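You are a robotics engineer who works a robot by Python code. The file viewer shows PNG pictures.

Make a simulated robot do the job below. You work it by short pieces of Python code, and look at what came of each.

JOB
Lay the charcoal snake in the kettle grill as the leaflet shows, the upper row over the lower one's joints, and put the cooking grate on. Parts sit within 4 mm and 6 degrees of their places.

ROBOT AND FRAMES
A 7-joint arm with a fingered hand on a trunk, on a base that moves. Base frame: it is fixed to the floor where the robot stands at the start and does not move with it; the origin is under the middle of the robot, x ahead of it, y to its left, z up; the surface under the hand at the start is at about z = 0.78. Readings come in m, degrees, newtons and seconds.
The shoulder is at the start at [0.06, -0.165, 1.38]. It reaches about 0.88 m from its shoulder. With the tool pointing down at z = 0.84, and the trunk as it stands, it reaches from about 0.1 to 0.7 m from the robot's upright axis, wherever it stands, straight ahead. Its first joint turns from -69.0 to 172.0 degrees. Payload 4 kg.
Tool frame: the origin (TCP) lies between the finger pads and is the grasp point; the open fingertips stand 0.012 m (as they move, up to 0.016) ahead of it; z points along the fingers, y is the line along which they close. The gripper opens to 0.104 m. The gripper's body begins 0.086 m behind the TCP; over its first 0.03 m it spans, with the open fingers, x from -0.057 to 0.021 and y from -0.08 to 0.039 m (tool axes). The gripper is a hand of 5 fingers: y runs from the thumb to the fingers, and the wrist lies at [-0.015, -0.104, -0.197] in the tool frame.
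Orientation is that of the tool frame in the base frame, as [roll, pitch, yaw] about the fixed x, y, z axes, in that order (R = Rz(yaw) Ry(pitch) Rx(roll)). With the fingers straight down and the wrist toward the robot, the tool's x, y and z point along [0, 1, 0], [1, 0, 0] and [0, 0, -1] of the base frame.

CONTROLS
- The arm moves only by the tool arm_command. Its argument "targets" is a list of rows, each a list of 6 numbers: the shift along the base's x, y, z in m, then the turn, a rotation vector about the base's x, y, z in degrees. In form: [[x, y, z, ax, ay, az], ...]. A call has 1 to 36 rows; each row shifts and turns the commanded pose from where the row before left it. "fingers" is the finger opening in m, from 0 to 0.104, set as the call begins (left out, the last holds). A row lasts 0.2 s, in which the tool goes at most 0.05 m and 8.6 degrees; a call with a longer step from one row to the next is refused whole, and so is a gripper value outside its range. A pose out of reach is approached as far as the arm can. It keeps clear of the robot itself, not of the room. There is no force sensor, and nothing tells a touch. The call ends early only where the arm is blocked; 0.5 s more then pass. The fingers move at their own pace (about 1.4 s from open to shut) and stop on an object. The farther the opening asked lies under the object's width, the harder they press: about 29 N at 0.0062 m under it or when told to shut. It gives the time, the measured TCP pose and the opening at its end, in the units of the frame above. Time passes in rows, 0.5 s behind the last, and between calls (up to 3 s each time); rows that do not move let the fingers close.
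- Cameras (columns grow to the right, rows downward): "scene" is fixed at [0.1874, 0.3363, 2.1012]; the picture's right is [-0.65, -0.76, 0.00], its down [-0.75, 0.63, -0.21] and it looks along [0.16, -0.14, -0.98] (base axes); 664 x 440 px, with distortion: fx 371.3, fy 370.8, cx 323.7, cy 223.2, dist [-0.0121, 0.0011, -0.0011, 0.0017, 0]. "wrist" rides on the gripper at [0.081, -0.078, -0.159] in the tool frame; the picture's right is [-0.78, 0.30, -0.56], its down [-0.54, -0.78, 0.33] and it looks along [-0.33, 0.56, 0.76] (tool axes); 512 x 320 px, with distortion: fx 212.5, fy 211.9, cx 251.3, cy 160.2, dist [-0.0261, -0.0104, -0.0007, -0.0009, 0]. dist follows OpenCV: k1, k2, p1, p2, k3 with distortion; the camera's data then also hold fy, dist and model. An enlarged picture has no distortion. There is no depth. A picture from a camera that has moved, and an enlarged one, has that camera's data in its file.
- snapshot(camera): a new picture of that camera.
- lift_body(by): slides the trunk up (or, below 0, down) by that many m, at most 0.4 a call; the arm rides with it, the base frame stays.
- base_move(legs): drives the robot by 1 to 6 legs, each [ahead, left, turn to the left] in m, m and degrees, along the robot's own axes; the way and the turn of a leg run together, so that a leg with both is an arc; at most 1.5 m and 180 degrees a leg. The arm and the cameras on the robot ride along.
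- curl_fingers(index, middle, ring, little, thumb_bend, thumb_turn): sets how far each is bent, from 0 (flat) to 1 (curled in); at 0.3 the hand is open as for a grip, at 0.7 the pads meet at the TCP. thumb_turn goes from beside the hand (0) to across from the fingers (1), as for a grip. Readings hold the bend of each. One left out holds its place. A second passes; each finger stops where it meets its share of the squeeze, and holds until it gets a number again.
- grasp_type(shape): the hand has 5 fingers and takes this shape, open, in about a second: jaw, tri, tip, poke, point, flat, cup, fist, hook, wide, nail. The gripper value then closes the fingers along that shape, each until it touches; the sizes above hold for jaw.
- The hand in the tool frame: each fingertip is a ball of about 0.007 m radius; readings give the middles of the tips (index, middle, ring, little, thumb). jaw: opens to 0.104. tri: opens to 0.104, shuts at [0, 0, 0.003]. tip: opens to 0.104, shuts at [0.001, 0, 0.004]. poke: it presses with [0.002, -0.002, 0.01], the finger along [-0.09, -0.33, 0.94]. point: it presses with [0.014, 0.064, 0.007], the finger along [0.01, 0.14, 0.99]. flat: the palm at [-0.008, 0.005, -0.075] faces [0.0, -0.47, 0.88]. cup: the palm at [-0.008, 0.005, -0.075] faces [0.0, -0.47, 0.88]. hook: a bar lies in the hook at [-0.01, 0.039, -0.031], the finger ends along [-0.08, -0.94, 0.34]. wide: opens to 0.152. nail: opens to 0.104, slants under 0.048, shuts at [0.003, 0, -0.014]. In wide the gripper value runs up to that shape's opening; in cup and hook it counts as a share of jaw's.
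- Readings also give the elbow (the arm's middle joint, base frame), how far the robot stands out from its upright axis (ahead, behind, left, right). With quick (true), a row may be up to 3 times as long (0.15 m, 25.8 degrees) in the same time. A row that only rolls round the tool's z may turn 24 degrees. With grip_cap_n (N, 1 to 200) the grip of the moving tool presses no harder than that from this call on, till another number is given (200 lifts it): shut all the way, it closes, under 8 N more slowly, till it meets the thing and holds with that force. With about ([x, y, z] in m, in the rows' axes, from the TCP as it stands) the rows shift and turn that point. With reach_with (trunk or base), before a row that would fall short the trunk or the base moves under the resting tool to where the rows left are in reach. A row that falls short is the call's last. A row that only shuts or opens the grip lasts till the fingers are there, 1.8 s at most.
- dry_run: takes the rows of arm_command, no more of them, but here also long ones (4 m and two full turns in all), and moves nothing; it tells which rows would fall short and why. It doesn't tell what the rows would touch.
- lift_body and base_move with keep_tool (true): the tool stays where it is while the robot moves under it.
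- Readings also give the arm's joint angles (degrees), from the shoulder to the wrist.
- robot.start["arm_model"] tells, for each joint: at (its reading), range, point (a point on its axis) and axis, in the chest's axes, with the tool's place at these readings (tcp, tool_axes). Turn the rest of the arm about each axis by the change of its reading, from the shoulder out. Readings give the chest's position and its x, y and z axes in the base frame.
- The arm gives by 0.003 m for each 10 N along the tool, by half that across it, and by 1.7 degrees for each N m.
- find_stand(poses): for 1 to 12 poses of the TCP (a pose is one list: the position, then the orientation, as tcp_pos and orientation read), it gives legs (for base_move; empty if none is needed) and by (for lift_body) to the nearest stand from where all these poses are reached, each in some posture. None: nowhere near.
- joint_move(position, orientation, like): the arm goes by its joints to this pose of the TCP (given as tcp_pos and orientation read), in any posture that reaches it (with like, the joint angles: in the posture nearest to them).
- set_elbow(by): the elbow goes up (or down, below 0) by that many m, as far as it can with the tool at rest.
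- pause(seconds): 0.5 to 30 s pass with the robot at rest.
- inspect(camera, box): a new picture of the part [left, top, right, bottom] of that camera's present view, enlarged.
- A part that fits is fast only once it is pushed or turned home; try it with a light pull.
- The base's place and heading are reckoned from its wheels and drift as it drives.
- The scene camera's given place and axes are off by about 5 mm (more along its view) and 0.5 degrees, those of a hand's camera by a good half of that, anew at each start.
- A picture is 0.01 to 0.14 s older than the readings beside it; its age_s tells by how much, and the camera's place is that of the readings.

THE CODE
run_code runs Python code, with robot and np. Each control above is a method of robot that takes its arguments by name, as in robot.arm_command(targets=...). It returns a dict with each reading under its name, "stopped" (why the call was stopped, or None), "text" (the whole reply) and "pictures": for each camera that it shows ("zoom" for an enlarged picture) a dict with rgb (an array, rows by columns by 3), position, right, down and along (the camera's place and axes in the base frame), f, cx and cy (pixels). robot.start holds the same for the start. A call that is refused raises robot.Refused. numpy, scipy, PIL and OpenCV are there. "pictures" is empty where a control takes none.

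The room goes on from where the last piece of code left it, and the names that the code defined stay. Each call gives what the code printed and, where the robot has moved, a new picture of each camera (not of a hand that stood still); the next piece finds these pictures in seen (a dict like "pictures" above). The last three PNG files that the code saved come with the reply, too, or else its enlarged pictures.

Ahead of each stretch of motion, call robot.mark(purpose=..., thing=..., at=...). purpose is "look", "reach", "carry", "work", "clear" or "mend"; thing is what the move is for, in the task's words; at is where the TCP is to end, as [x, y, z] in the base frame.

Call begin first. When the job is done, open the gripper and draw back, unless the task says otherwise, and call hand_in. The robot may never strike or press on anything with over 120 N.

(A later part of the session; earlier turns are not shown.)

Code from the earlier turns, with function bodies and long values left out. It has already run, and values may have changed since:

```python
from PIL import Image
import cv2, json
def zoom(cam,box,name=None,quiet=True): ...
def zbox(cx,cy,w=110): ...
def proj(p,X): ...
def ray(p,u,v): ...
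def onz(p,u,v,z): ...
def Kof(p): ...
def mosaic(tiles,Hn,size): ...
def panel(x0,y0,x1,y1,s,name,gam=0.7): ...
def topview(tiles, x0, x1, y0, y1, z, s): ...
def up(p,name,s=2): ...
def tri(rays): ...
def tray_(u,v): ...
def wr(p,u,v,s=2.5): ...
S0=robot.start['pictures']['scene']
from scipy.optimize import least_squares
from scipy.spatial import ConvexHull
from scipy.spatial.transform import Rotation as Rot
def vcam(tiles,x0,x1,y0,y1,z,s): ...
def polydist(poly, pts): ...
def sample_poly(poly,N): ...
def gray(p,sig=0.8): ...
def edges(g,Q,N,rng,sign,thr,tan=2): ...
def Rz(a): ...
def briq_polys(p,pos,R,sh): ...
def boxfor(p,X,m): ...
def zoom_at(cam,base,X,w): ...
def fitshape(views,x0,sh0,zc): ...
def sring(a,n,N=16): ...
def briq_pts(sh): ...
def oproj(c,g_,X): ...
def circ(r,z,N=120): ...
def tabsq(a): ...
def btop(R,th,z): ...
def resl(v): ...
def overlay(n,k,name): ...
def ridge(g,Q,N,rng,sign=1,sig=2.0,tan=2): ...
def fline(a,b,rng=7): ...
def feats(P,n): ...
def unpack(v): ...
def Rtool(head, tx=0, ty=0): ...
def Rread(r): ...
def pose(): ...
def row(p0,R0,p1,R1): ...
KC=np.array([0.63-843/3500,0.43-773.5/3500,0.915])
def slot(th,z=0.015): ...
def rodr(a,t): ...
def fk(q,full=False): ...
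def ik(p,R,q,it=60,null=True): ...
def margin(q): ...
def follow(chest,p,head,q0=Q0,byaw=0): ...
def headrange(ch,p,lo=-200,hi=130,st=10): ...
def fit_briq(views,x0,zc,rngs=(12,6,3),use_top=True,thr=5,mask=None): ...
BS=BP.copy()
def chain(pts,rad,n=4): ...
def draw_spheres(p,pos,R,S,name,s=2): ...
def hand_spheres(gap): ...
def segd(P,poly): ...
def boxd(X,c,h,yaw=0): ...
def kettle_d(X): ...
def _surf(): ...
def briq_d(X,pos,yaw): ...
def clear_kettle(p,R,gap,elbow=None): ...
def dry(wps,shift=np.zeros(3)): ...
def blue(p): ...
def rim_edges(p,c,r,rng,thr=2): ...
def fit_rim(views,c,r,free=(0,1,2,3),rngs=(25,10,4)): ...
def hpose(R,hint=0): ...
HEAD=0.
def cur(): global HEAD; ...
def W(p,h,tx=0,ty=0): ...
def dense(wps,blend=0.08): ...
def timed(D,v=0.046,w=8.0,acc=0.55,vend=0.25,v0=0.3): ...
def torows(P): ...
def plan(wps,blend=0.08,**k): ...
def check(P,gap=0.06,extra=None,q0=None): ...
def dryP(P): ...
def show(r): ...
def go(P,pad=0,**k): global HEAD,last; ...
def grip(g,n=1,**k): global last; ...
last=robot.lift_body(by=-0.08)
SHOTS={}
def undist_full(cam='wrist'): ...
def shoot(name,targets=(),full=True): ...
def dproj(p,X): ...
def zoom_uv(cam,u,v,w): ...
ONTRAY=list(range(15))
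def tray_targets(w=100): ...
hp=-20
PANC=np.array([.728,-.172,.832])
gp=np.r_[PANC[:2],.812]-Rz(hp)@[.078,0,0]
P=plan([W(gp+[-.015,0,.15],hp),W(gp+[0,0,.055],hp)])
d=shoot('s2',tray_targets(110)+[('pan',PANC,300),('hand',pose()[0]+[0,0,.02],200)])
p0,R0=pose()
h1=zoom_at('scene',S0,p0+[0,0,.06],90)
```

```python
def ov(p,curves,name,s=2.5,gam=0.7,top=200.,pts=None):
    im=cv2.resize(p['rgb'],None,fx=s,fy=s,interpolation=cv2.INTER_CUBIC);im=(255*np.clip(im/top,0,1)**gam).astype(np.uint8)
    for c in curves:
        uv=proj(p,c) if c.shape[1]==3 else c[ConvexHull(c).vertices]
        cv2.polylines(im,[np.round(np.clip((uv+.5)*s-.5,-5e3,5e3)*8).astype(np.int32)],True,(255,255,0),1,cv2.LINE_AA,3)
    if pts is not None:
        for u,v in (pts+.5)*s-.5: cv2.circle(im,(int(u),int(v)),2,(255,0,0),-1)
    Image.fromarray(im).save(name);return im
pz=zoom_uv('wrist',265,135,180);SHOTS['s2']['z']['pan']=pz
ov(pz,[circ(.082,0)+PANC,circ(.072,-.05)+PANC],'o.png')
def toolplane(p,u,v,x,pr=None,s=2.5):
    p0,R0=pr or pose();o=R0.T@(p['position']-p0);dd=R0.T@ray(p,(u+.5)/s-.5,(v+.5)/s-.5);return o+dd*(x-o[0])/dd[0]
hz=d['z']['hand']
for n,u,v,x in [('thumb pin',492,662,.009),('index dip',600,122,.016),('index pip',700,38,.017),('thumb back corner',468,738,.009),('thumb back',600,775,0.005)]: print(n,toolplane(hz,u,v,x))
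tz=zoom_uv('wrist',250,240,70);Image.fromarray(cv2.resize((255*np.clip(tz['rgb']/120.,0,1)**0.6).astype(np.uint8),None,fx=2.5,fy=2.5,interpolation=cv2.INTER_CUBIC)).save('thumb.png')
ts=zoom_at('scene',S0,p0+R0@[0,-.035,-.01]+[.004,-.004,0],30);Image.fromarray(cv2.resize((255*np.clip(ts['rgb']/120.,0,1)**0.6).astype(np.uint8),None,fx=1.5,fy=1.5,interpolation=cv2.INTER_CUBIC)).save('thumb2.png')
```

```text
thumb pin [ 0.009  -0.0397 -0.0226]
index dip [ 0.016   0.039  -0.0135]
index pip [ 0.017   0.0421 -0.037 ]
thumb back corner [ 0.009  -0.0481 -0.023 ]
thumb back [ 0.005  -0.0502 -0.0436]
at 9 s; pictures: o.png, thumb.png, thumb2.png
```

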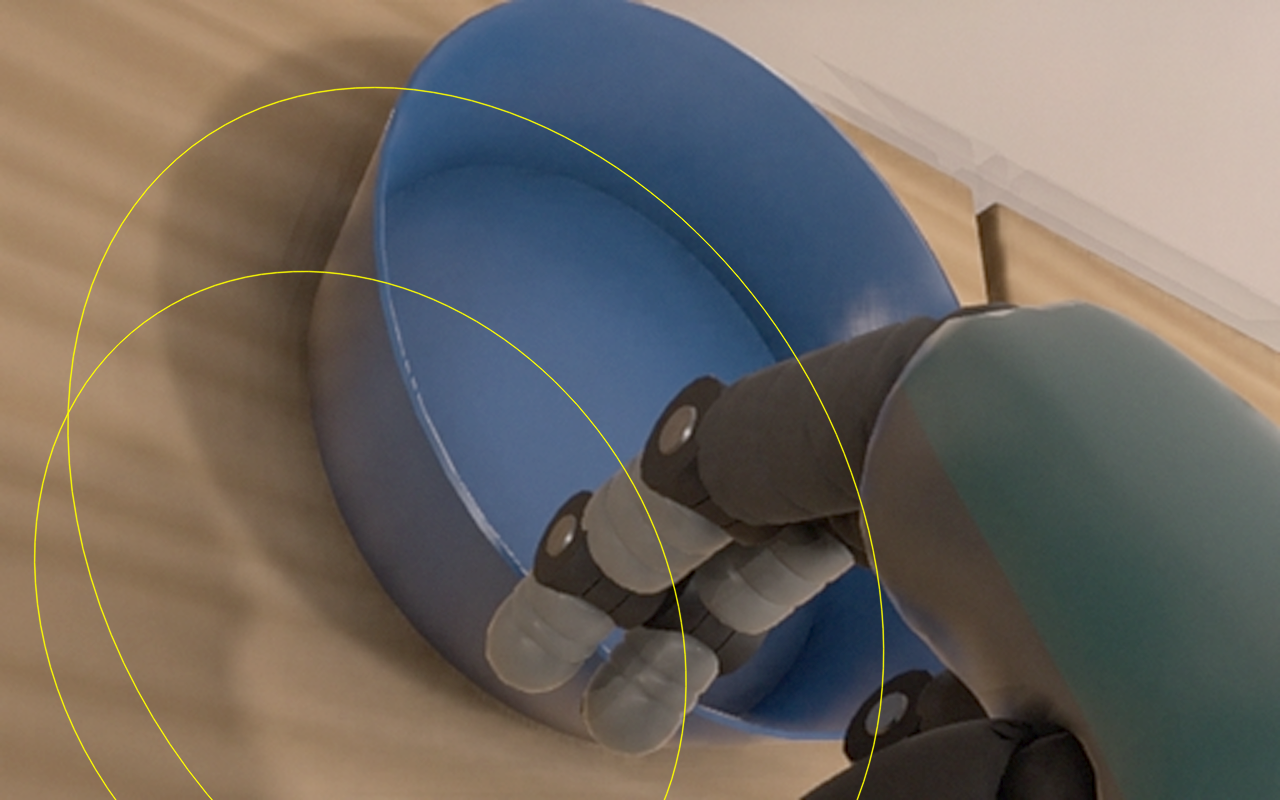

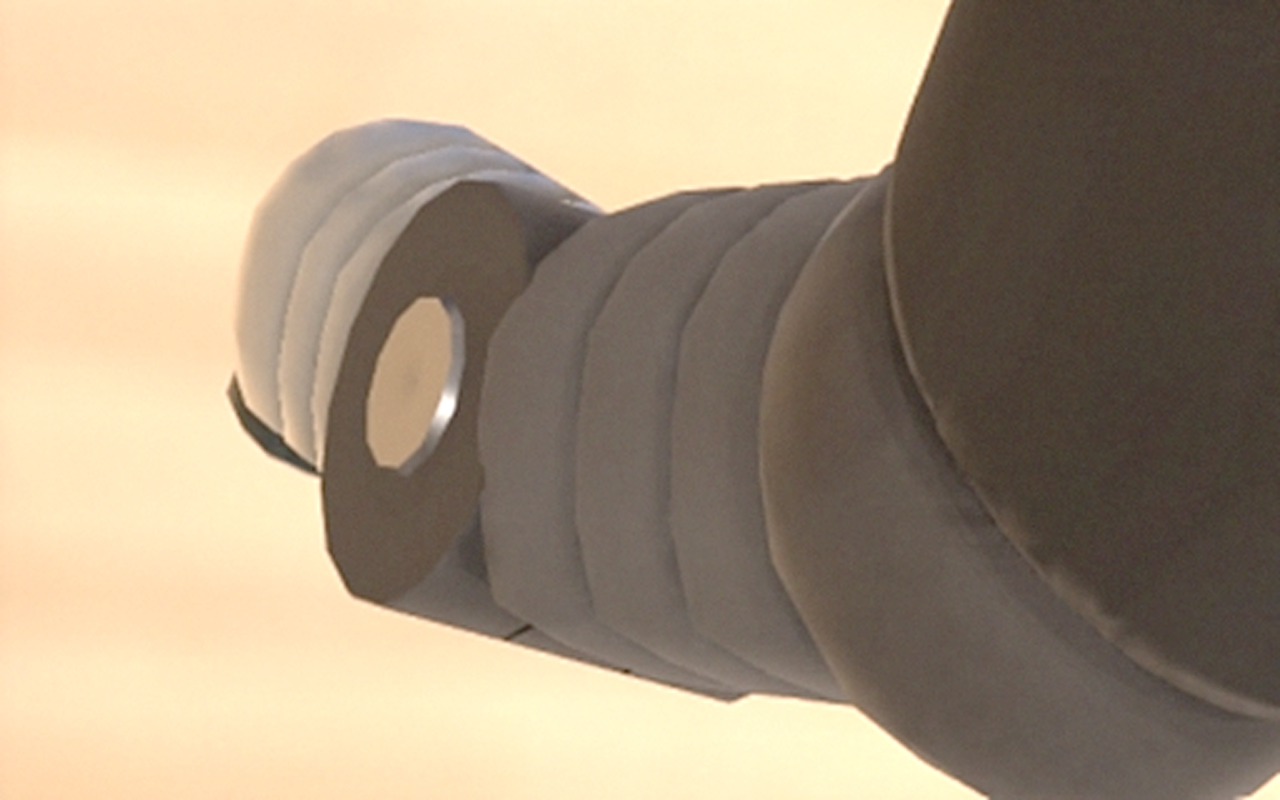

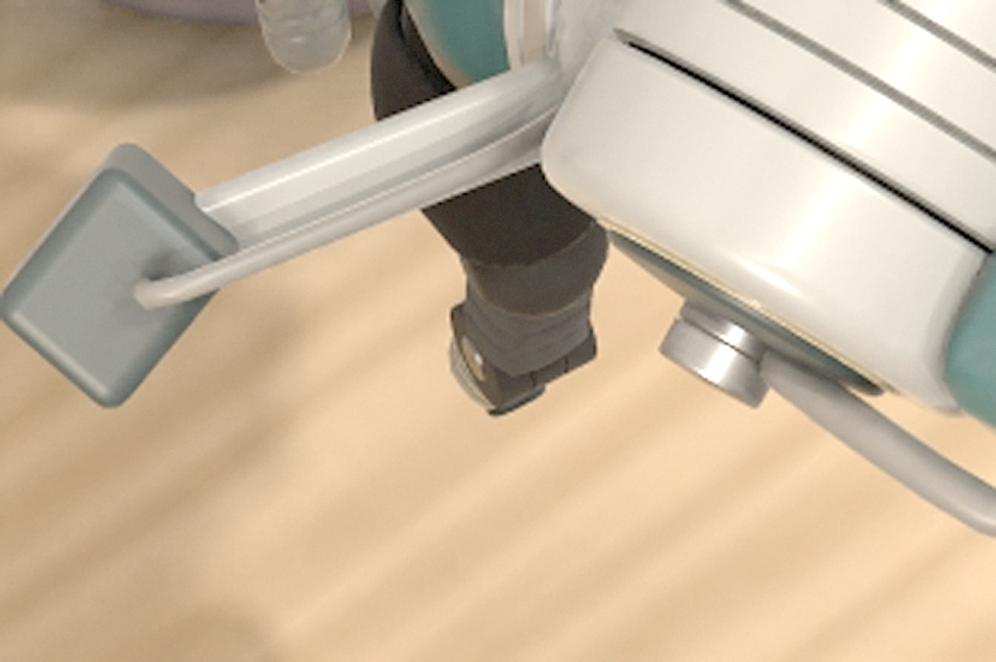

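```python
S1=robot.snapshot(camera='scene')['pictures']['scene']
c=onz(S1,335,87,.832);print(c)
ps2=zoom_at('scene',S0,c,80)
xs_=fit_rim([ps2],c,.0838,(0,1),(40,20,8,4));print('scene',xs_)
xw=fit_rim([pz],xs_[0][:3]+[-.006,.005,0],.082,(0,1),(40,20,8,4));print('wrist',xw)
xw=fit_rim([pz],xw[0][:3],.0825,(0,1,2),(8,4));print('wrist',xw)
xw2=fit_rim([pz],xw[0][:3],.0835,(0,1,2),(8,4));print('wrist',xw2)
ov(pz,[circ(xw[0][3],0)+xw[0][:3],circ(.0713,-.048)+xw[0][:3]],'o.png')
df=np.abs(S1['rgb'].astype(float)-S0['rgb']).mean(2)
Image.fromarray(cv2.resize(np.clip(df*6,0,255).astype(np.uint8),None,fx=2,fy=2)).save('diff.png')
```

```text
[ 0.7771 -0.2177  0.832 ]
scene (array([ 0.7838, -0.2259,  0.832 ,  0.0838]), np.float64(0.207785832769531), 119)
wrist (array([ 0.7768, -0.2181,  0.832 ,  0.082 ]), np.float64(0.6270877300840993), 95)
wrist (array([ 0.7788, -0.2198,  0.8293,  0.0825]), np.float64(0.2652626202438455), 97)
wrist (array([ 0.7808, -0.2219,  0.827 ,  0.0835]), np.float64(0.22884712415344666), 97)
at 9 s; pictures: o.png, diff.png
```

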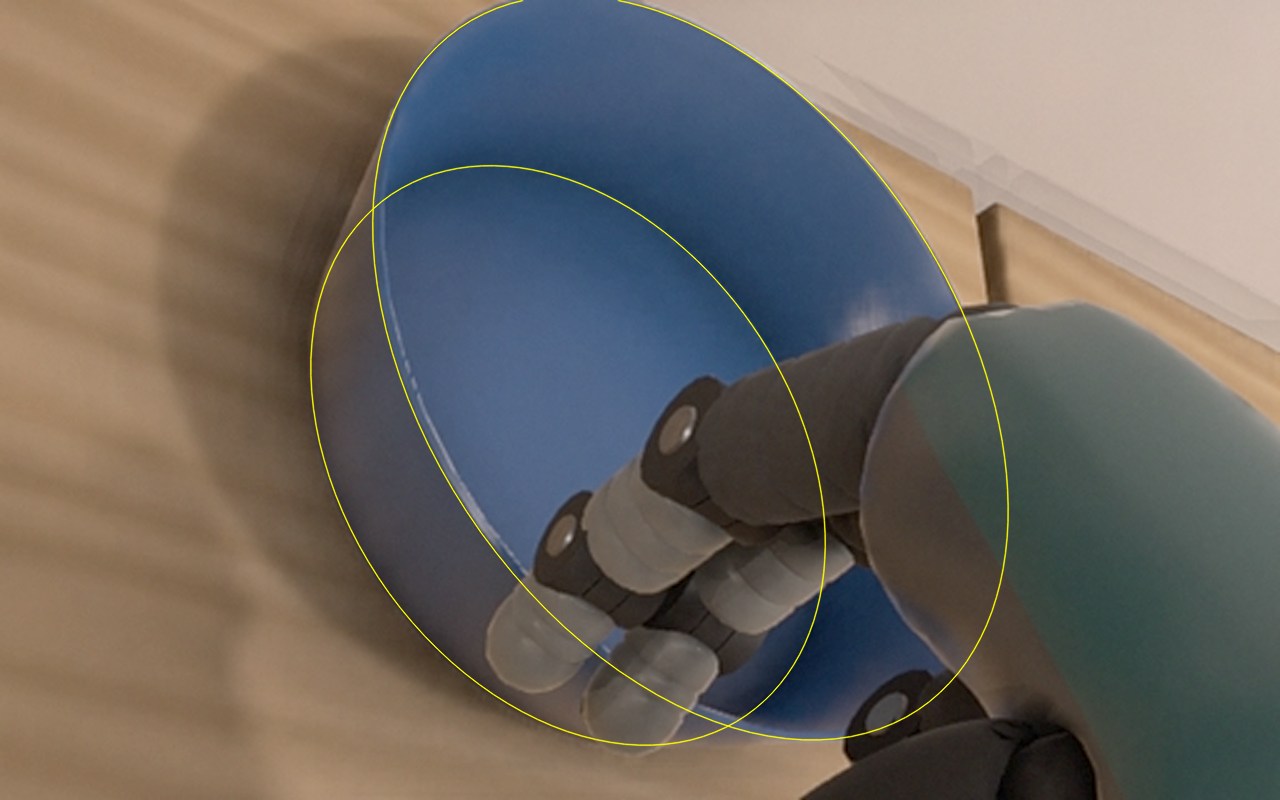

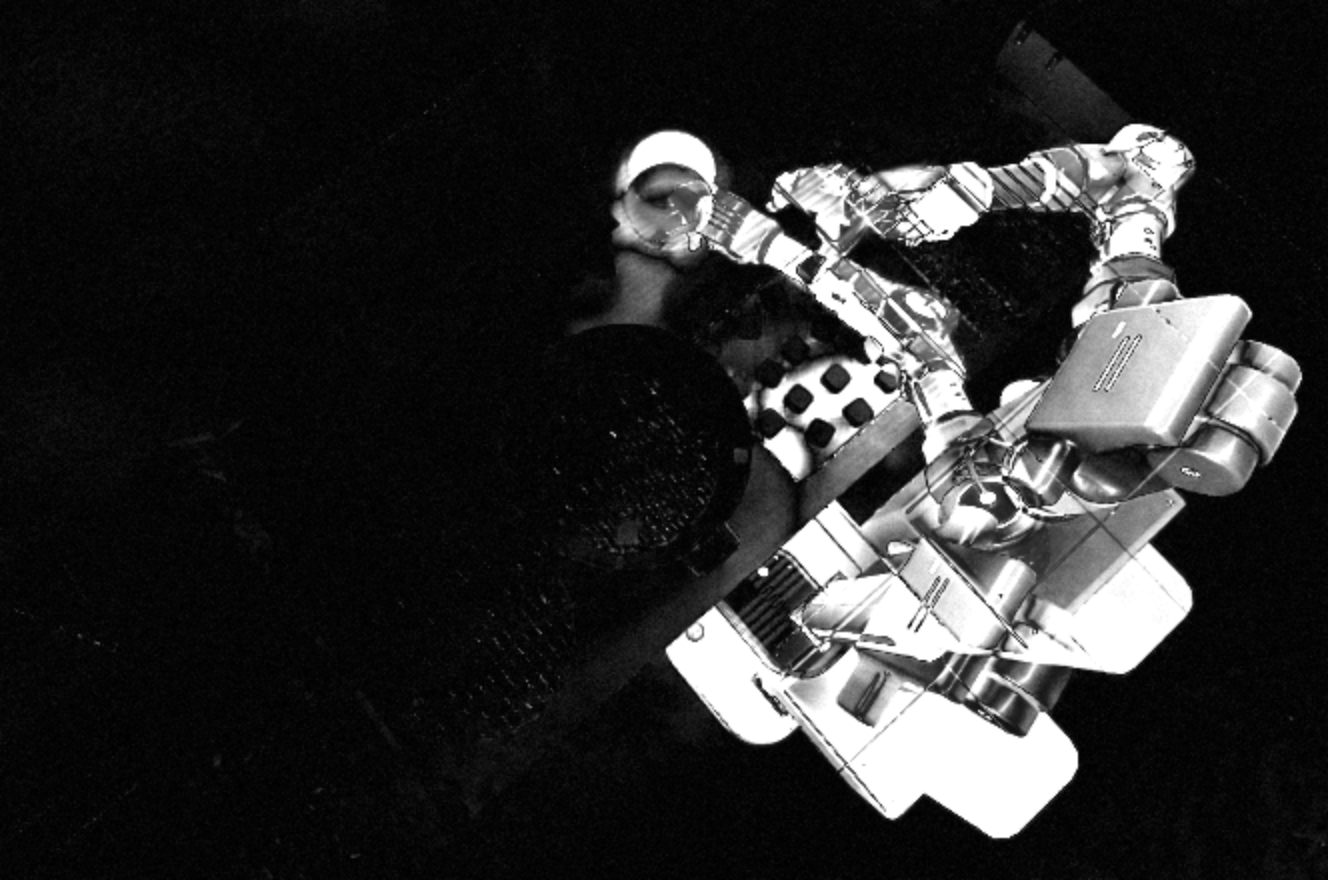

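```python
def hand_spheres(gap):
    y=gap/2+0.007;k=(gap-.048)
    S=[]
    S+=chain([[0,-y-.001,.003],[0,-.040-.27*k,-.0226],[0,-.040-.12*k,-.048],[-.002,-.027,-.08]],[.0075,.0098,.013,.019],3)
    for x in (.0085,-.009): S+=chain([[x,y,.0035],[x,.042+.25*k,-.037],[x,.028,-.078]],[.007,.0095,.012])
    for x in (-.027,-.044): S+=chain([[x,.028,-.078],[x,.028,-.038],[x+.004,-.008,-.05]],[.013,.011,.008],3)
    for x in (.002,-.018,-.038): S+=chain([[x,.018,-.09],[x*.8-.003,-.045,-.125]],[.021,.027])
    S+=[[-.014,-.072,-.153,.042],[-.014,-.104,-.197,.056]]
    S+=chain([[.02,-.085,-.172],[.08,-.088,-.172]],[.01,.01])+[[.085,-.087,-.170,.023]]
    return np.array(S)
print(Rtool(0,10)[:,2])
PANC=np.array([.7795,-.2205,.8285])
for dz in (0,.05,.08,.11):
    for h,tx in ((-25,0),(-25,-6),(-25,-12),(-35,-12)):
        g_=PANC+[0,0,-.013]-Rz(h)@[.079,0,0]
        print(dz,h,tx,dry([(g_+[0,0,.045],Rtool(h,tx)),(g_,Rtool(h,tx))],np.array([0,0,dz]))[:90])
for tx in (0,-4,-8,-12,-16):
    h=-25;g_=KC+[0,0,.036]-Rz(h)@[.079,0,0];q,e=follow(np.array(last['chest position']),g_,h)
    print(tx,clear_kettle(g_,Rtool(h,tx),0.002,fk(q,True)[3][3]+last['chest position']))
```

```text
[-0.1736  0.     -0.9848]
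0 -25 0 would fall short: row 2 (row 2: the arm is stretched; short by 0.043 m and 0.0 degrees; th
0 -25 -6 would fall short: row 2 (row 2: the arm is stretched; short by 0.011 m and 0.0 degrees; th
0 -25 -12 ok
0 -35 -12 would fall short: row 2 (row 2: the arm is stretched; short by 0.008 m and 0.0 degrees; th
0.05 -25 0 ok
0.05 -25 -6 ok
0.05 -25 -12 ok
0.05 -35 -12 ok
0.08 -25 0 ok
0.08 -25 -6 ok
0.08 -25 -12 ok
0.08 -35 -12 ok
0.11 -25 0 ok
0.11 -25 -6 ok
0.11 -25 -12 ok
0.11 -35 -12 ok
0 (np.float64(0.02416653600330567), 57)
-4 (np.float64(0.01483166512364488), 57)
-8 (np.float64(0.005914418067844082), 57)
-12 (np.float64(-0.0022538311163659355), 57)
-16 (np.float64(-0.009084786794860328), 57)
at 9 s; pictures: scene, wrist
```

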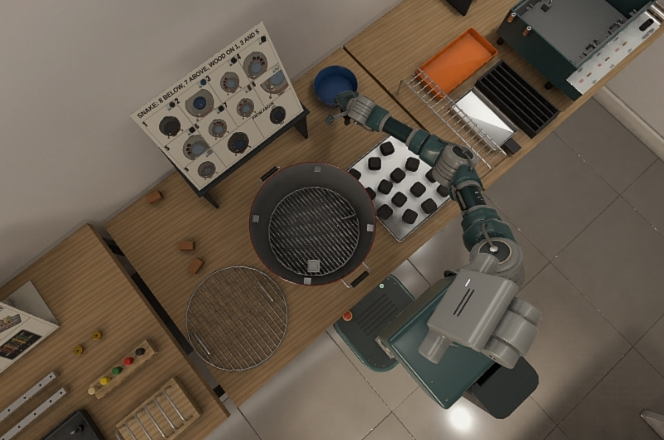

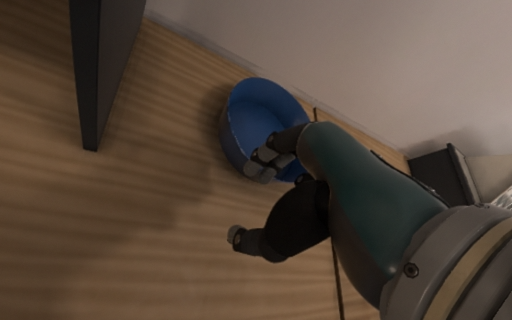

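```python
hp=-25
gp=PANC+[0,0,-.013]-Rz(hp)@[.0785,0,0]
robot.mark(purpose='reach',thing='water pan',at=list(gp))
P=plan([W(gp+[0,0,.048],hp,-8)]);print(check(P),dryP(P))
go(P,fingers=0.04)
d=shoot('s3',[('pan',PANC,260)]);pz=d['z']['pan']
xw=fit_rim([pz],PANC,.083,(0,1,2),(20,8,4));print('wrist',xw)
ov(pz,[circ(.083,0)+PANC,circ(.0713,-.048)+PANC],'o.png')
```

```text
(np.float64(0.0422), 64, 3) ok
t 10.0 pose [  0.7104  -0.1885   0.8626 -24.8     -8.2      0.    ] gap 0.0363 q [56.9, 28.1, -57.7, 34.6, -151.0, 37.0, -133.5] stopped None
   err [ 2.  -1.2 -0.9  0.2 -0.2  0. ] 3 rows
wrist (array([ 0.7861, -0.2292,  0.8307,  0.083 ]), np.float64(0.21146889807650382), 119)
at 10 s; pictures: scene, wrist, o.png
```

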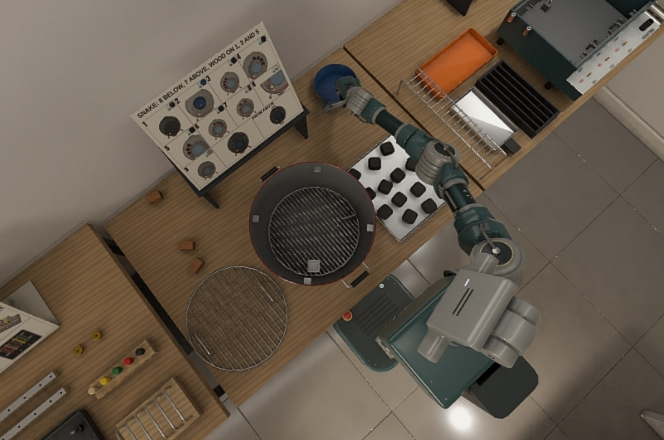

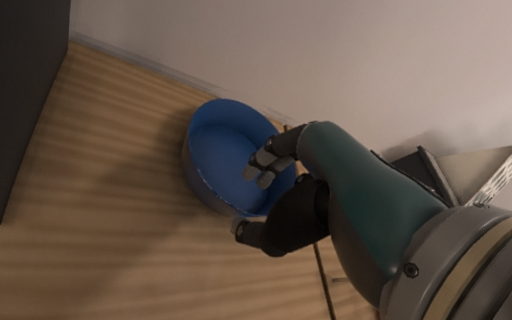

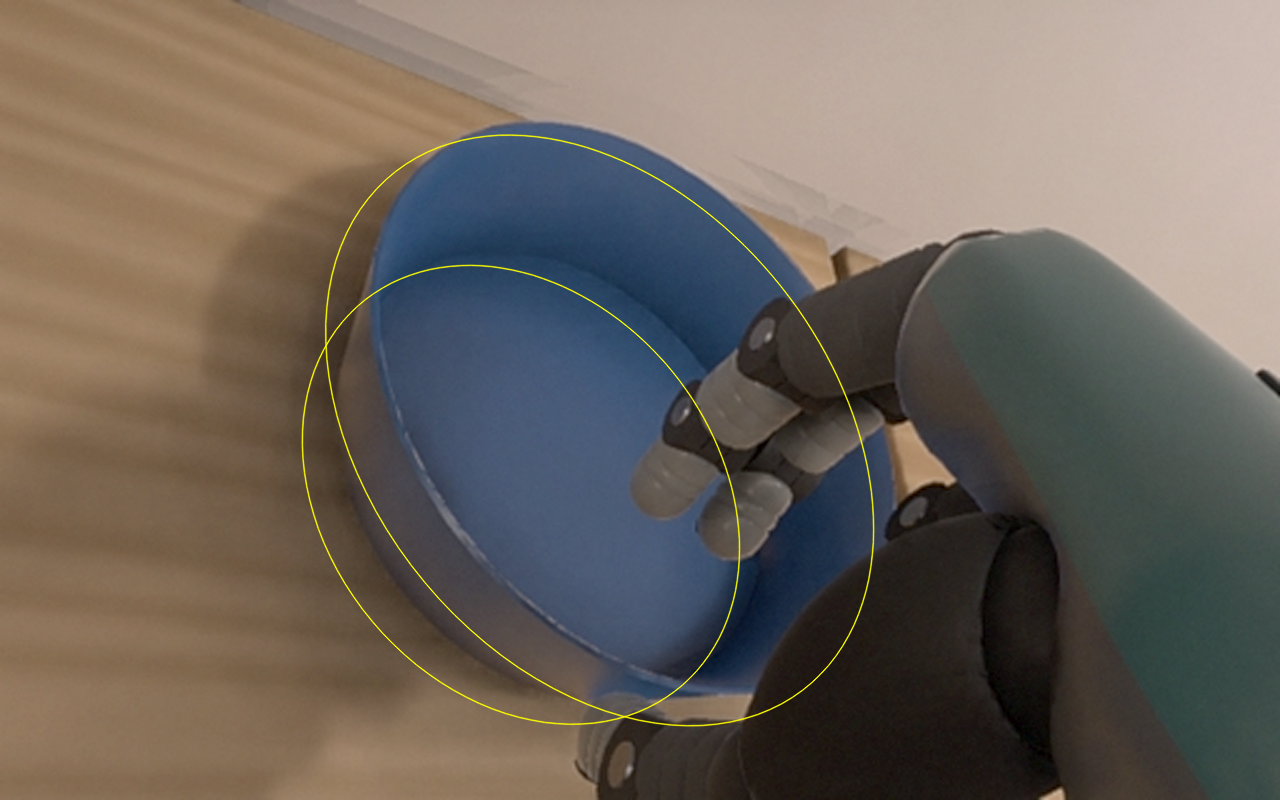

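```python
def pan_scene(c):
    z=zoom_at('scene',S0,c,80);return fit_rim([z],c,.0838,(0,1),(30,15,8,4)),z
a,z=pan_scene(np.array([.79,-.233,.832]));print(a)
last=robot.pause(seconds=0.5);show(last)
a,z=pan_scene(a[0][:3]);print(a);up(z,'o.png')
d=shoot('s3',[('pan',PANC,260)]);pz=d['z']['pan']
xw=fit_rim([pz],xw[0][:3],.083,(0,1,2),(20,8,4));print('wrist',xw)
```

```text
(array([ 0.7894, -0.2316,  0.832 ,  0.0838]), np.float64(0.23386344469554388), 108)
t 10.5 pose [  0.7106  -0.1866   0.8636 -24.9     -8.2      0.    ] gap 0.0377 q [57.0, 27.9, -57.8, 34.4, -151.1, 37.0, -133.5] stopped None
(array([ 0.7894, -0.2316,  0.832 ,  0.0838]), np.float64(0.23745492816441782), 108)
wrist (array([ 0.7866, -0.2266,  0.8289,  0.083 ]), np.float64(0.20608518618574578), 122)
at 10 s; pictures: scene, wrist, o.png
```

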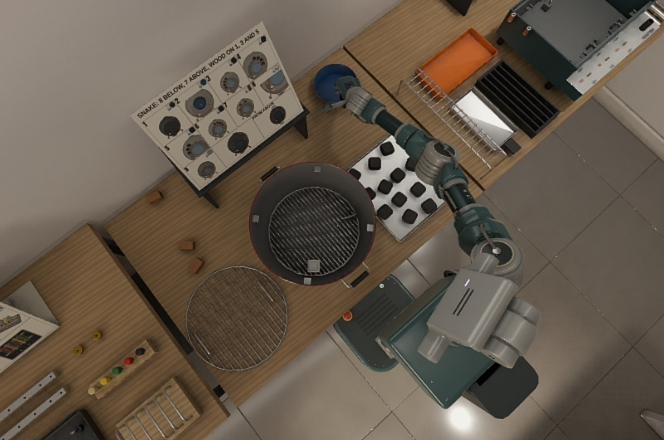

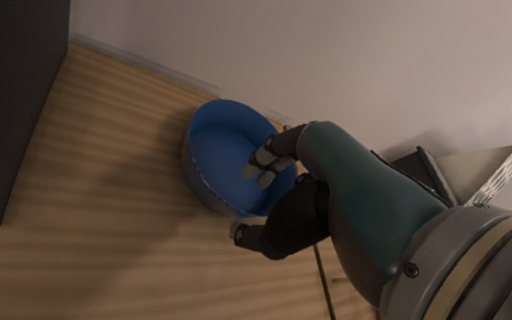

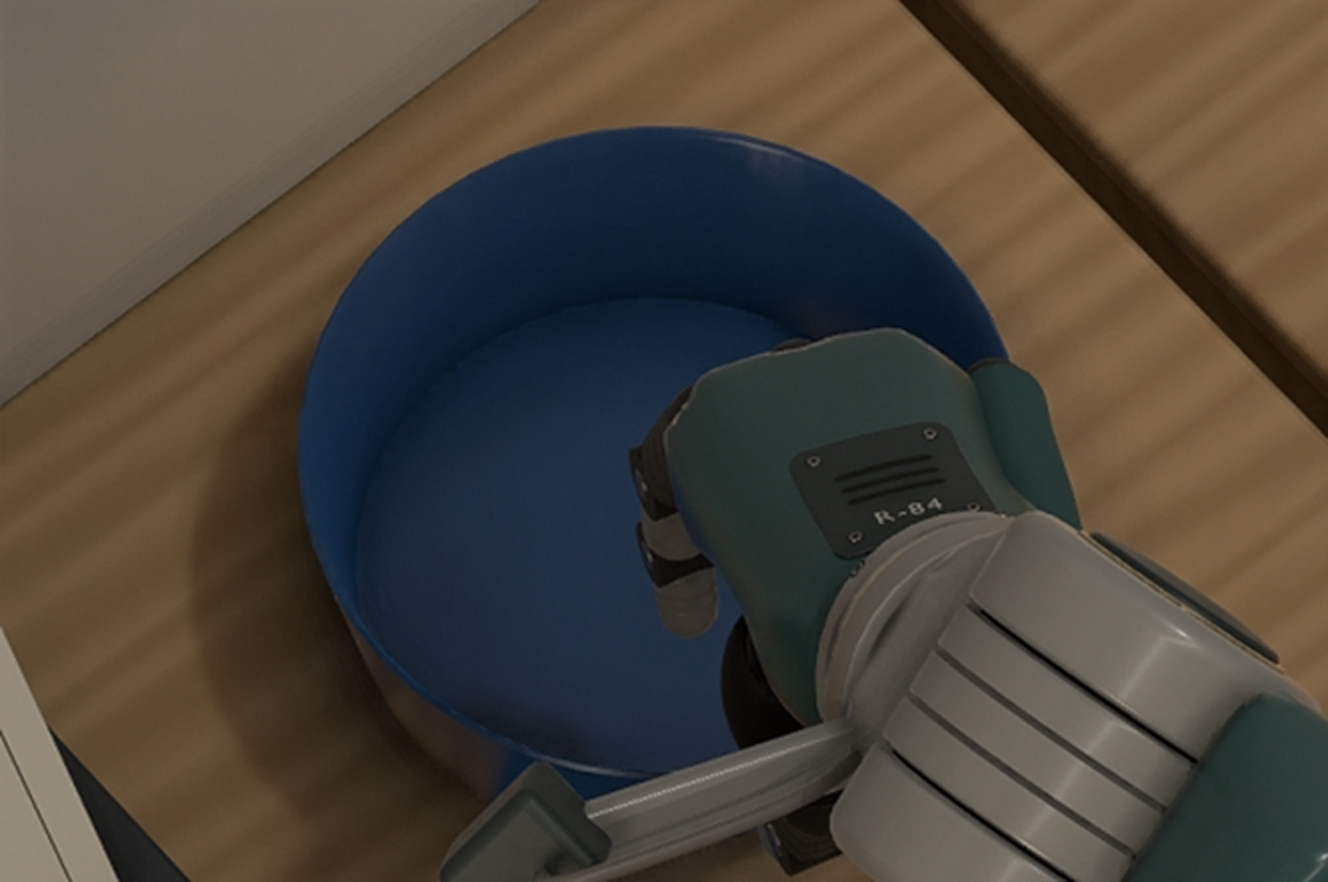

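```python
PANC=np.array([.7866,-.2266,.829])
gp=PANC+[0,0,-.013]-Rz(hp)@[.0785,0,0]
robot.mark(purpose='reach',thing='water pan',at=list(gp))
last=robot.lift_body(by=-0.04);show(last)
P=plan([W(gp,hp,-8)]);r=dryP(P);print(r)
if r=='ok':
    go(P)
    grip(0.0,1,grip_cap_n=30)
    d=shoot('s4',[('pan',PANC,300)]);pz=d['z']['pan']
    ov(pz,[circ(.083,0)+PANC,circ(.0713,-.048)+PANC],'o.png')
```

```text
t 11.6 pose [  0.7102  -0.1887   0.8243 -24.9     -8.3      0.    ] gap 0.0377 q [57.9, 28.2, -61.1, 33.9, -149.2, 36.2, -132.3] stopped None
ok
t 12.4 pose [  0.7158  -0.1931   0.8155 -24.7     -7.9      0.1   ] gap 0.0377 q [59.5, 24.6, -60.8, 24.9, -145.8, 32.0, -137.7] stopped None
   err [ 0.3  0.3 -0.5  0.3  0.1  0.1] 1 rows
t 14.5 pose [  0.7166  -0.1939   0.8145 -24.7     -7.9      0.1   ] gap 0.0 q [59.4, 24.6, -60.8, 24.9, -145.9, 32.0, -137.6] stopped None
   tips [[0.0081, 0.0046, 0.0028], [-0.0089, 0.0045, 0.0042], [-0.0248, -0.0067, -0.0577], [-0.0365, -0.0085, -0.0635], [0.0002, -0.0073, 0.0021]] bend [0.71, 0.71, 0.97, 0.98, 0.7, 1.0]
at 14 s; pictures: scene, wrist, o.png
```

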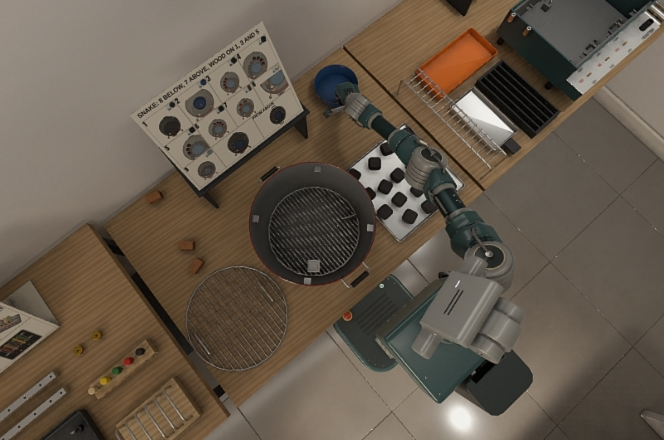

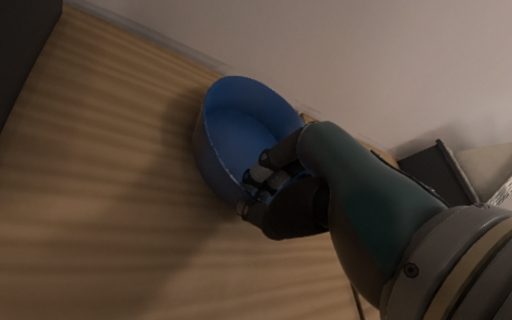

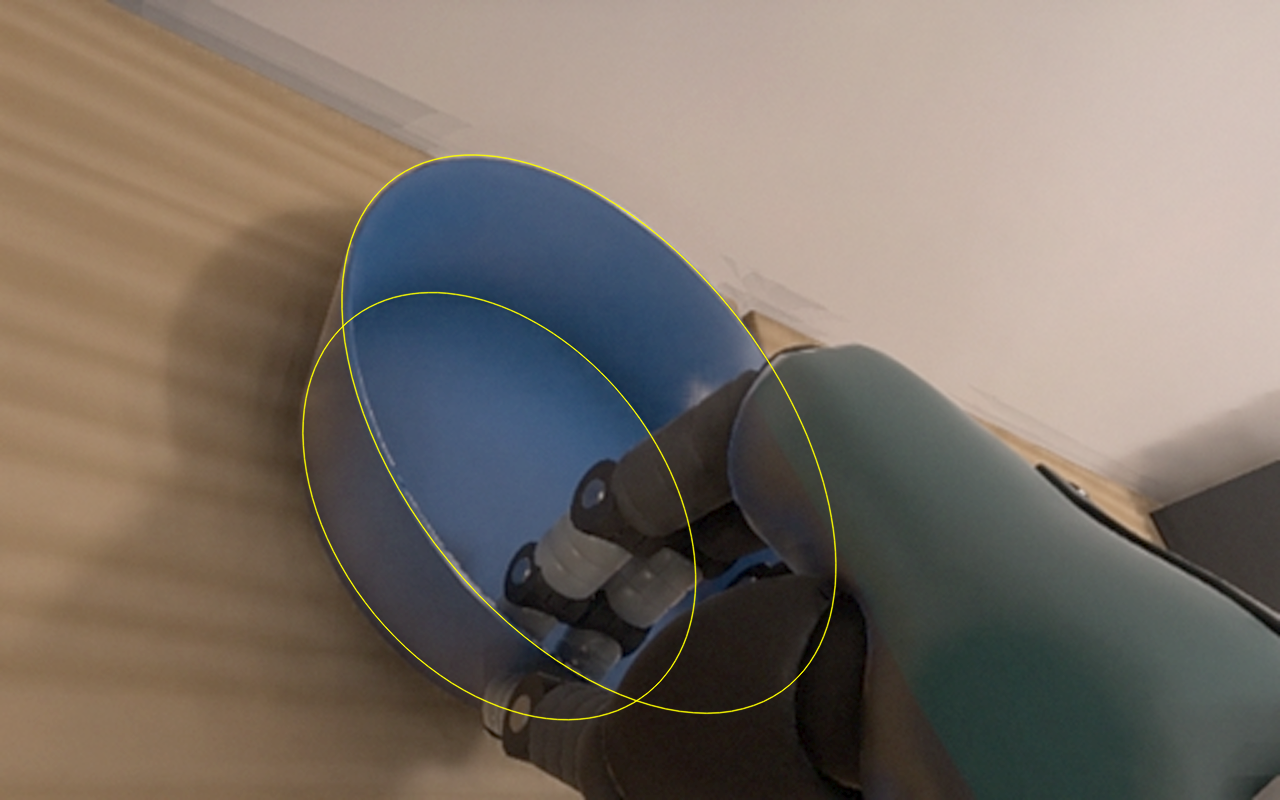

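```python
robot.mark(purpose='carry',thing='water pan',at=list(KC+[0,0,.036]-Rz(-25)@[.0785,0,0]))
last=robot.lift_body(by=0.045);show(last)
def panR(v): return Rot.from_rotvec([v[0],v[1],0],degrees=True).as_matrix()
def fit_pan(views,c,tilt=(0,0),rngs=(25,10,4),r=.083):
    x=np.r_[c,tilt]
    for rng in rngs:
        E=[]
        for p in views:
            Q,N=sample_poly(proj(p,circ(r,0)@panR(x[3:]).T+x[:3]),150);e,ok,v=edges(blue(p),Q,N,rng,1,2);E.append(e[ok])
        res=lambda y:np.concatenate([polydist(proj(p,circ(r,0)@panR(y[3:]).T+y[:3]),e) for p,e in zip(views,E)])
        s=least_squares(res,x,loss='cauchy',f_scale=rng/8,x_scale=[1e-3]*3+[1,1]);x=s.x
    return x,np.median(np.abs(s.fun)),len(s.fun)
d=shoot('s5',[('pan',PANC+[0,0,.04],260)]);pz=d['z']['pan']
x,m,n=fit_pan([pz],PANC+[0,0,.04],rngs=(40,25,10,4));print(x,m,n)
ov(pz,[circ(.083,0)@panR(x[3:]).T+x[:3],circ(.0713,-.048)@panR(x[3:]).T+x[:3]],'o.png')
```

```text
t 15.6 pose [  0.7162  -0.1937   0.8597 -24.8     -7.8      0.1   ] gap 0.0 q [59.2, 24.7, -60.1, 25.5, -146.4, 32.5, -137.6] stopped None
[ 0.7777 -0.2299  0.8571 10.2615 17.1647] 0.4003267376024837 104
at 16 s; pictures: scene, wrist, o.png
```

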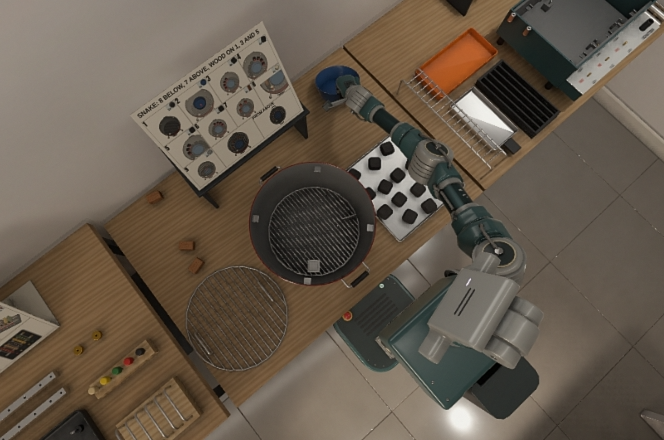

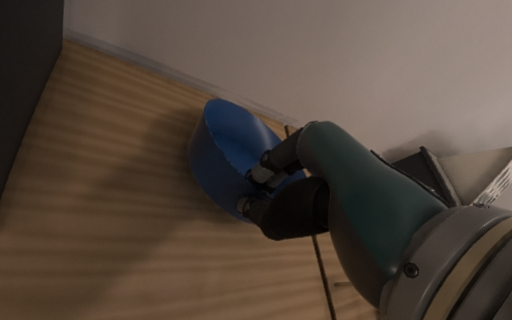

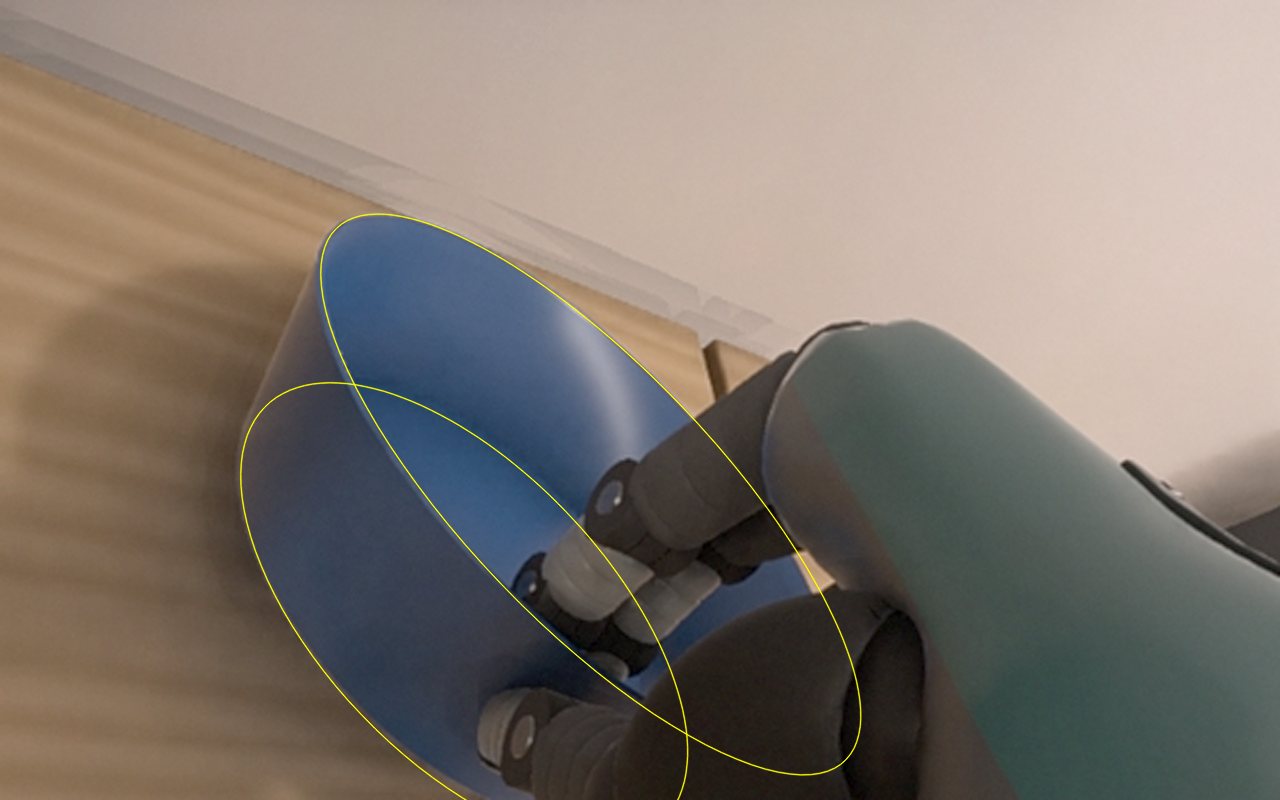

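```python
print(last['fingertips'],last['bend'])
z=zoom_at('scene',S0,x[:3],70)
def shifted(p,dv):
    q=dict(p);q['position']=p['position']+dv;return q
zs=shifted(z,np.array([.7866,-.2266,.829])-onz(z,*proj(z,[.7894,-.2316,.832])[0],.829))
x2,m,n=fit_pan([pz,zs],x[:3],x[3:],rngs=(20,10,4));print(x2,m,n)
B=circ(.072,-.049)@panR(x2[3:]).T+x2[:3];print('lowest',B[B[:,2].argmin()])
ov(zs,[circ(.083,0)@panR(x2[3:]).T+x2[:3],B],'o.png',2)
hz=zoom_uv('wrist',255,190,90);Image.fromarray(cv2.resize((255*np.clip(hz['rgb']/120.,0,1)**0.6).astype(np.uint8),None,fx=2.5,fy=2.5,interpolation=cv2.INTER_CUBIC)).save('o2.png')
```

```text
[[0.0077, 0.0066, 0.0038], [-0.0078, 0.0047, 0.0042], [-0.0254, -0.0068, -0.0653], [-0.0364, -0.0064, -0.0705], [0.0014, -0.0058, 0.0015]] [0.7, 0.7, 1.0, 1.0, 0.7, 1.0]
[ 0.7826 -0.2298  0.8532  9.76   16.5776] 0.5745517578623094 222
lowest [ 0.8276 -0.2556  0.7832]
at 16 s; pictures: o.png, o2.png
```

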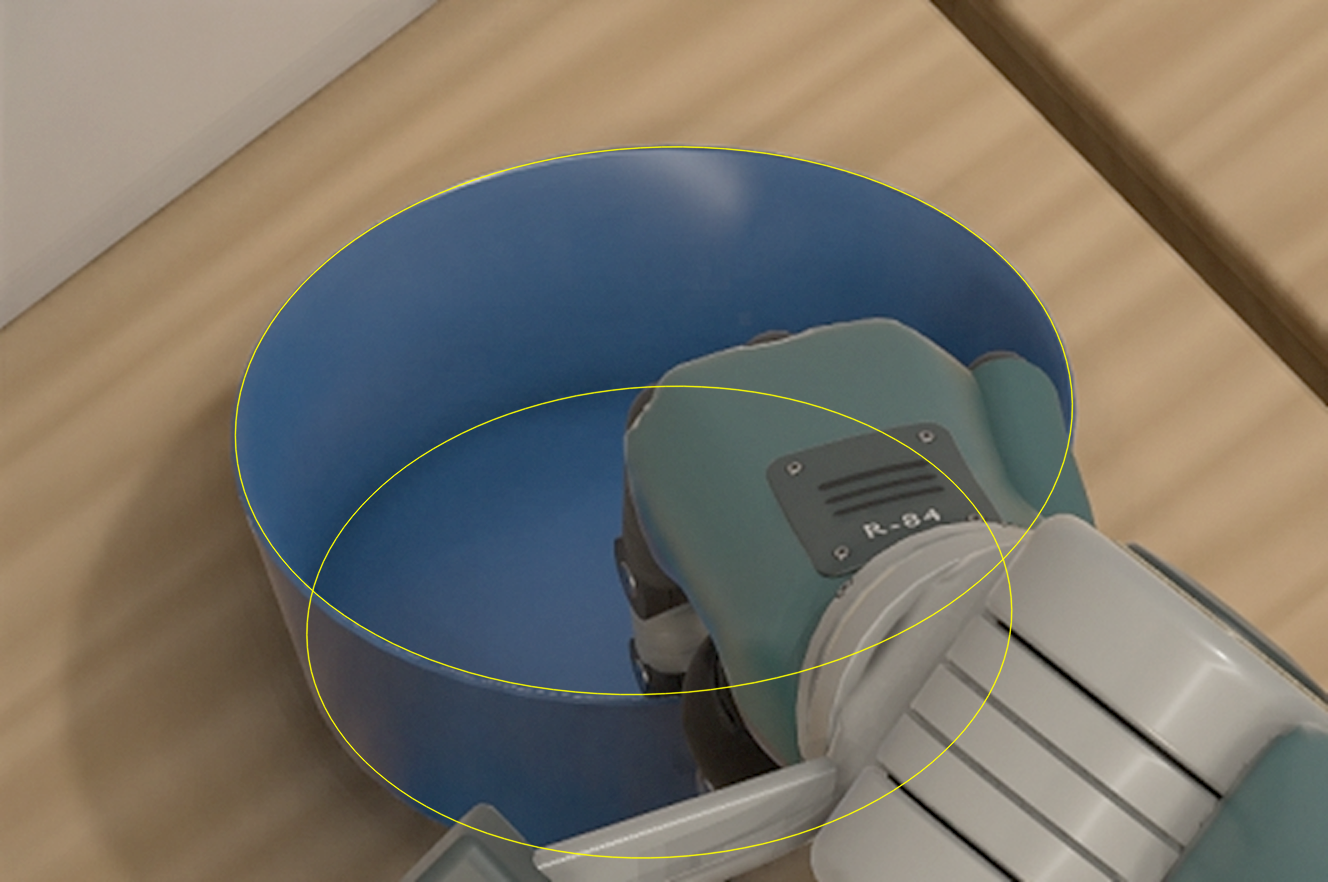

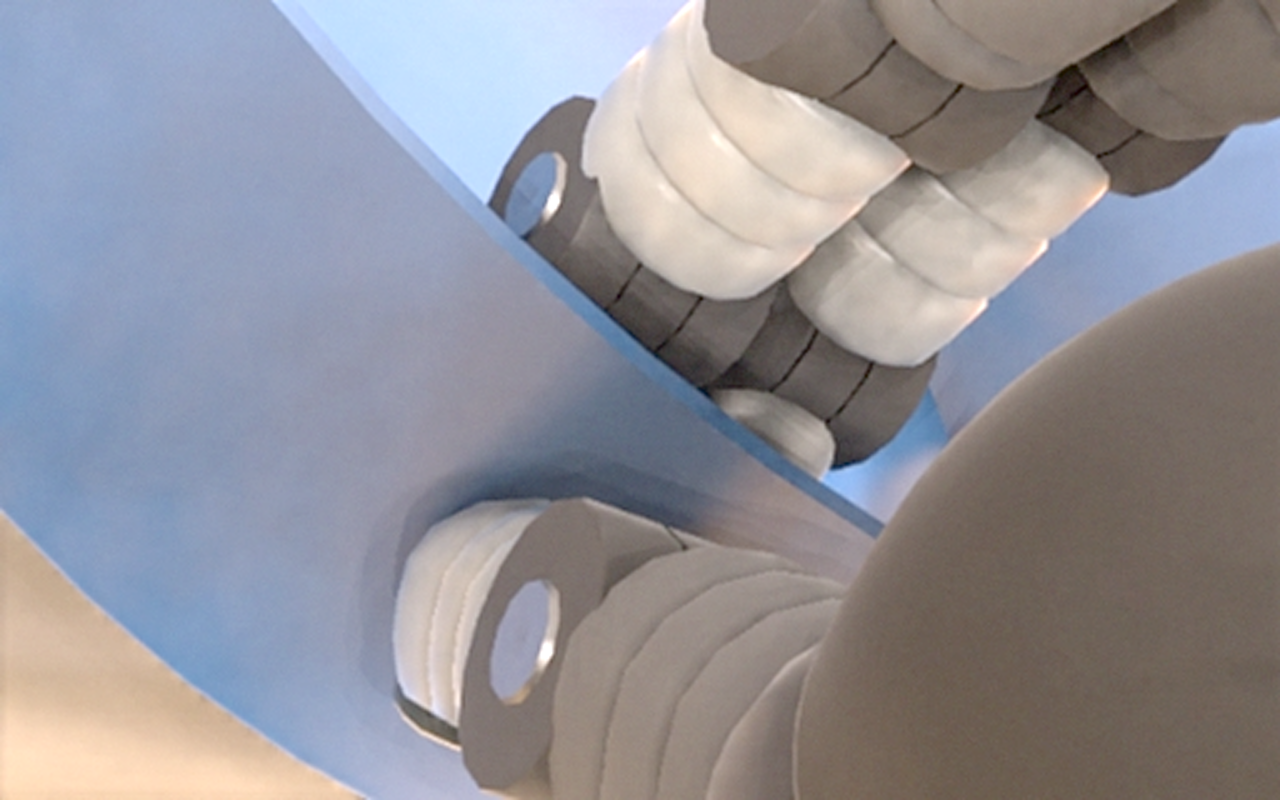

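```python
def pan_in_tool(x):
    p0,R0=pose();return R0.T@(x[:3]-p0),R0.T@panR(x[3:])[:,2]
def pan_guess(pt):
    p0,R0=pose();n=R0@pt[1];a=np.cross([0,0,1],n);ang=np.degrees(np.arcsin(np.linalg.norm(a)));a=a/np.linalg.norm(a)*ang
    return np.r_[p0+R0@pt[0],a[:2]]
PT_=pan_in_tool(x2);print(PT_)
c=cur()
P=plan([W(c[:3]+[-.02,.008,.035],-25,-16)],v=0.02,w=4);print(dryP(P));go(P,pad=1)
g_=pan_guess(PT_)
d=shoot('s6',[('pan',g_[:3],260)]);pz=d['z']['pan']
z=zoom_at('scene',S0,g_[:3],80);zs=shifted(z,np.array([-.004,.006,0]))
x2,m,n=fit_pan([pz,zs],g_[:3],g_[3:],rngs=(40,20,10,4));print(g_,x2,m,n);PT_=pan_in_tool(x2);print(PT_,last['fingertips'])
B=circ(.072,-.049)@panR(x2[3:]).T+x2[:3];print('lowest',B[B[:,2].argmin()])
ov(pz,[circ(.083,0)@panR(x2[3:]).T+x2[:3],B],'o.png',2)
```

```text
(array([-0.005 ,  0.0738,  0.0167]), array([-0.031,  0.453, -0.891]))
ok
t 17.9 pose [  0.6929  -0.1838   0.8966 -25.1    -15.7     -0.1   ] gap 0.0 q [53.2, 37.6, -63.1, 55.6, -164.2, 42.1, -113.5] stopped None
   err [-3.3  1.9  1.9 -0.1  0.3 -0.1] 5 rows
[ 0.7592 -0.2204  0.9005  6.2999  9.4662] [ 0.764  -0.2193  0.8883  9.9267 18.5012] 0.48696567222113707 209
(array([-0.002 ,  0.0742,  0.0295]), array([-0.0211,  0.5971, -0.8019])) [[0.0074, 0.0062, 0.0036], [-0.0078, 0.0047, 0.0042], [-0.0249, -0.0043, -0.0667], [-0.0374, -0.0052, -0.0707], [0.0008, -0.0049, 0.0016]]
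lowest [ 0.8084 -0.2414  0.8168]
at 18 s; pictures: scene, wrist, o.png
```

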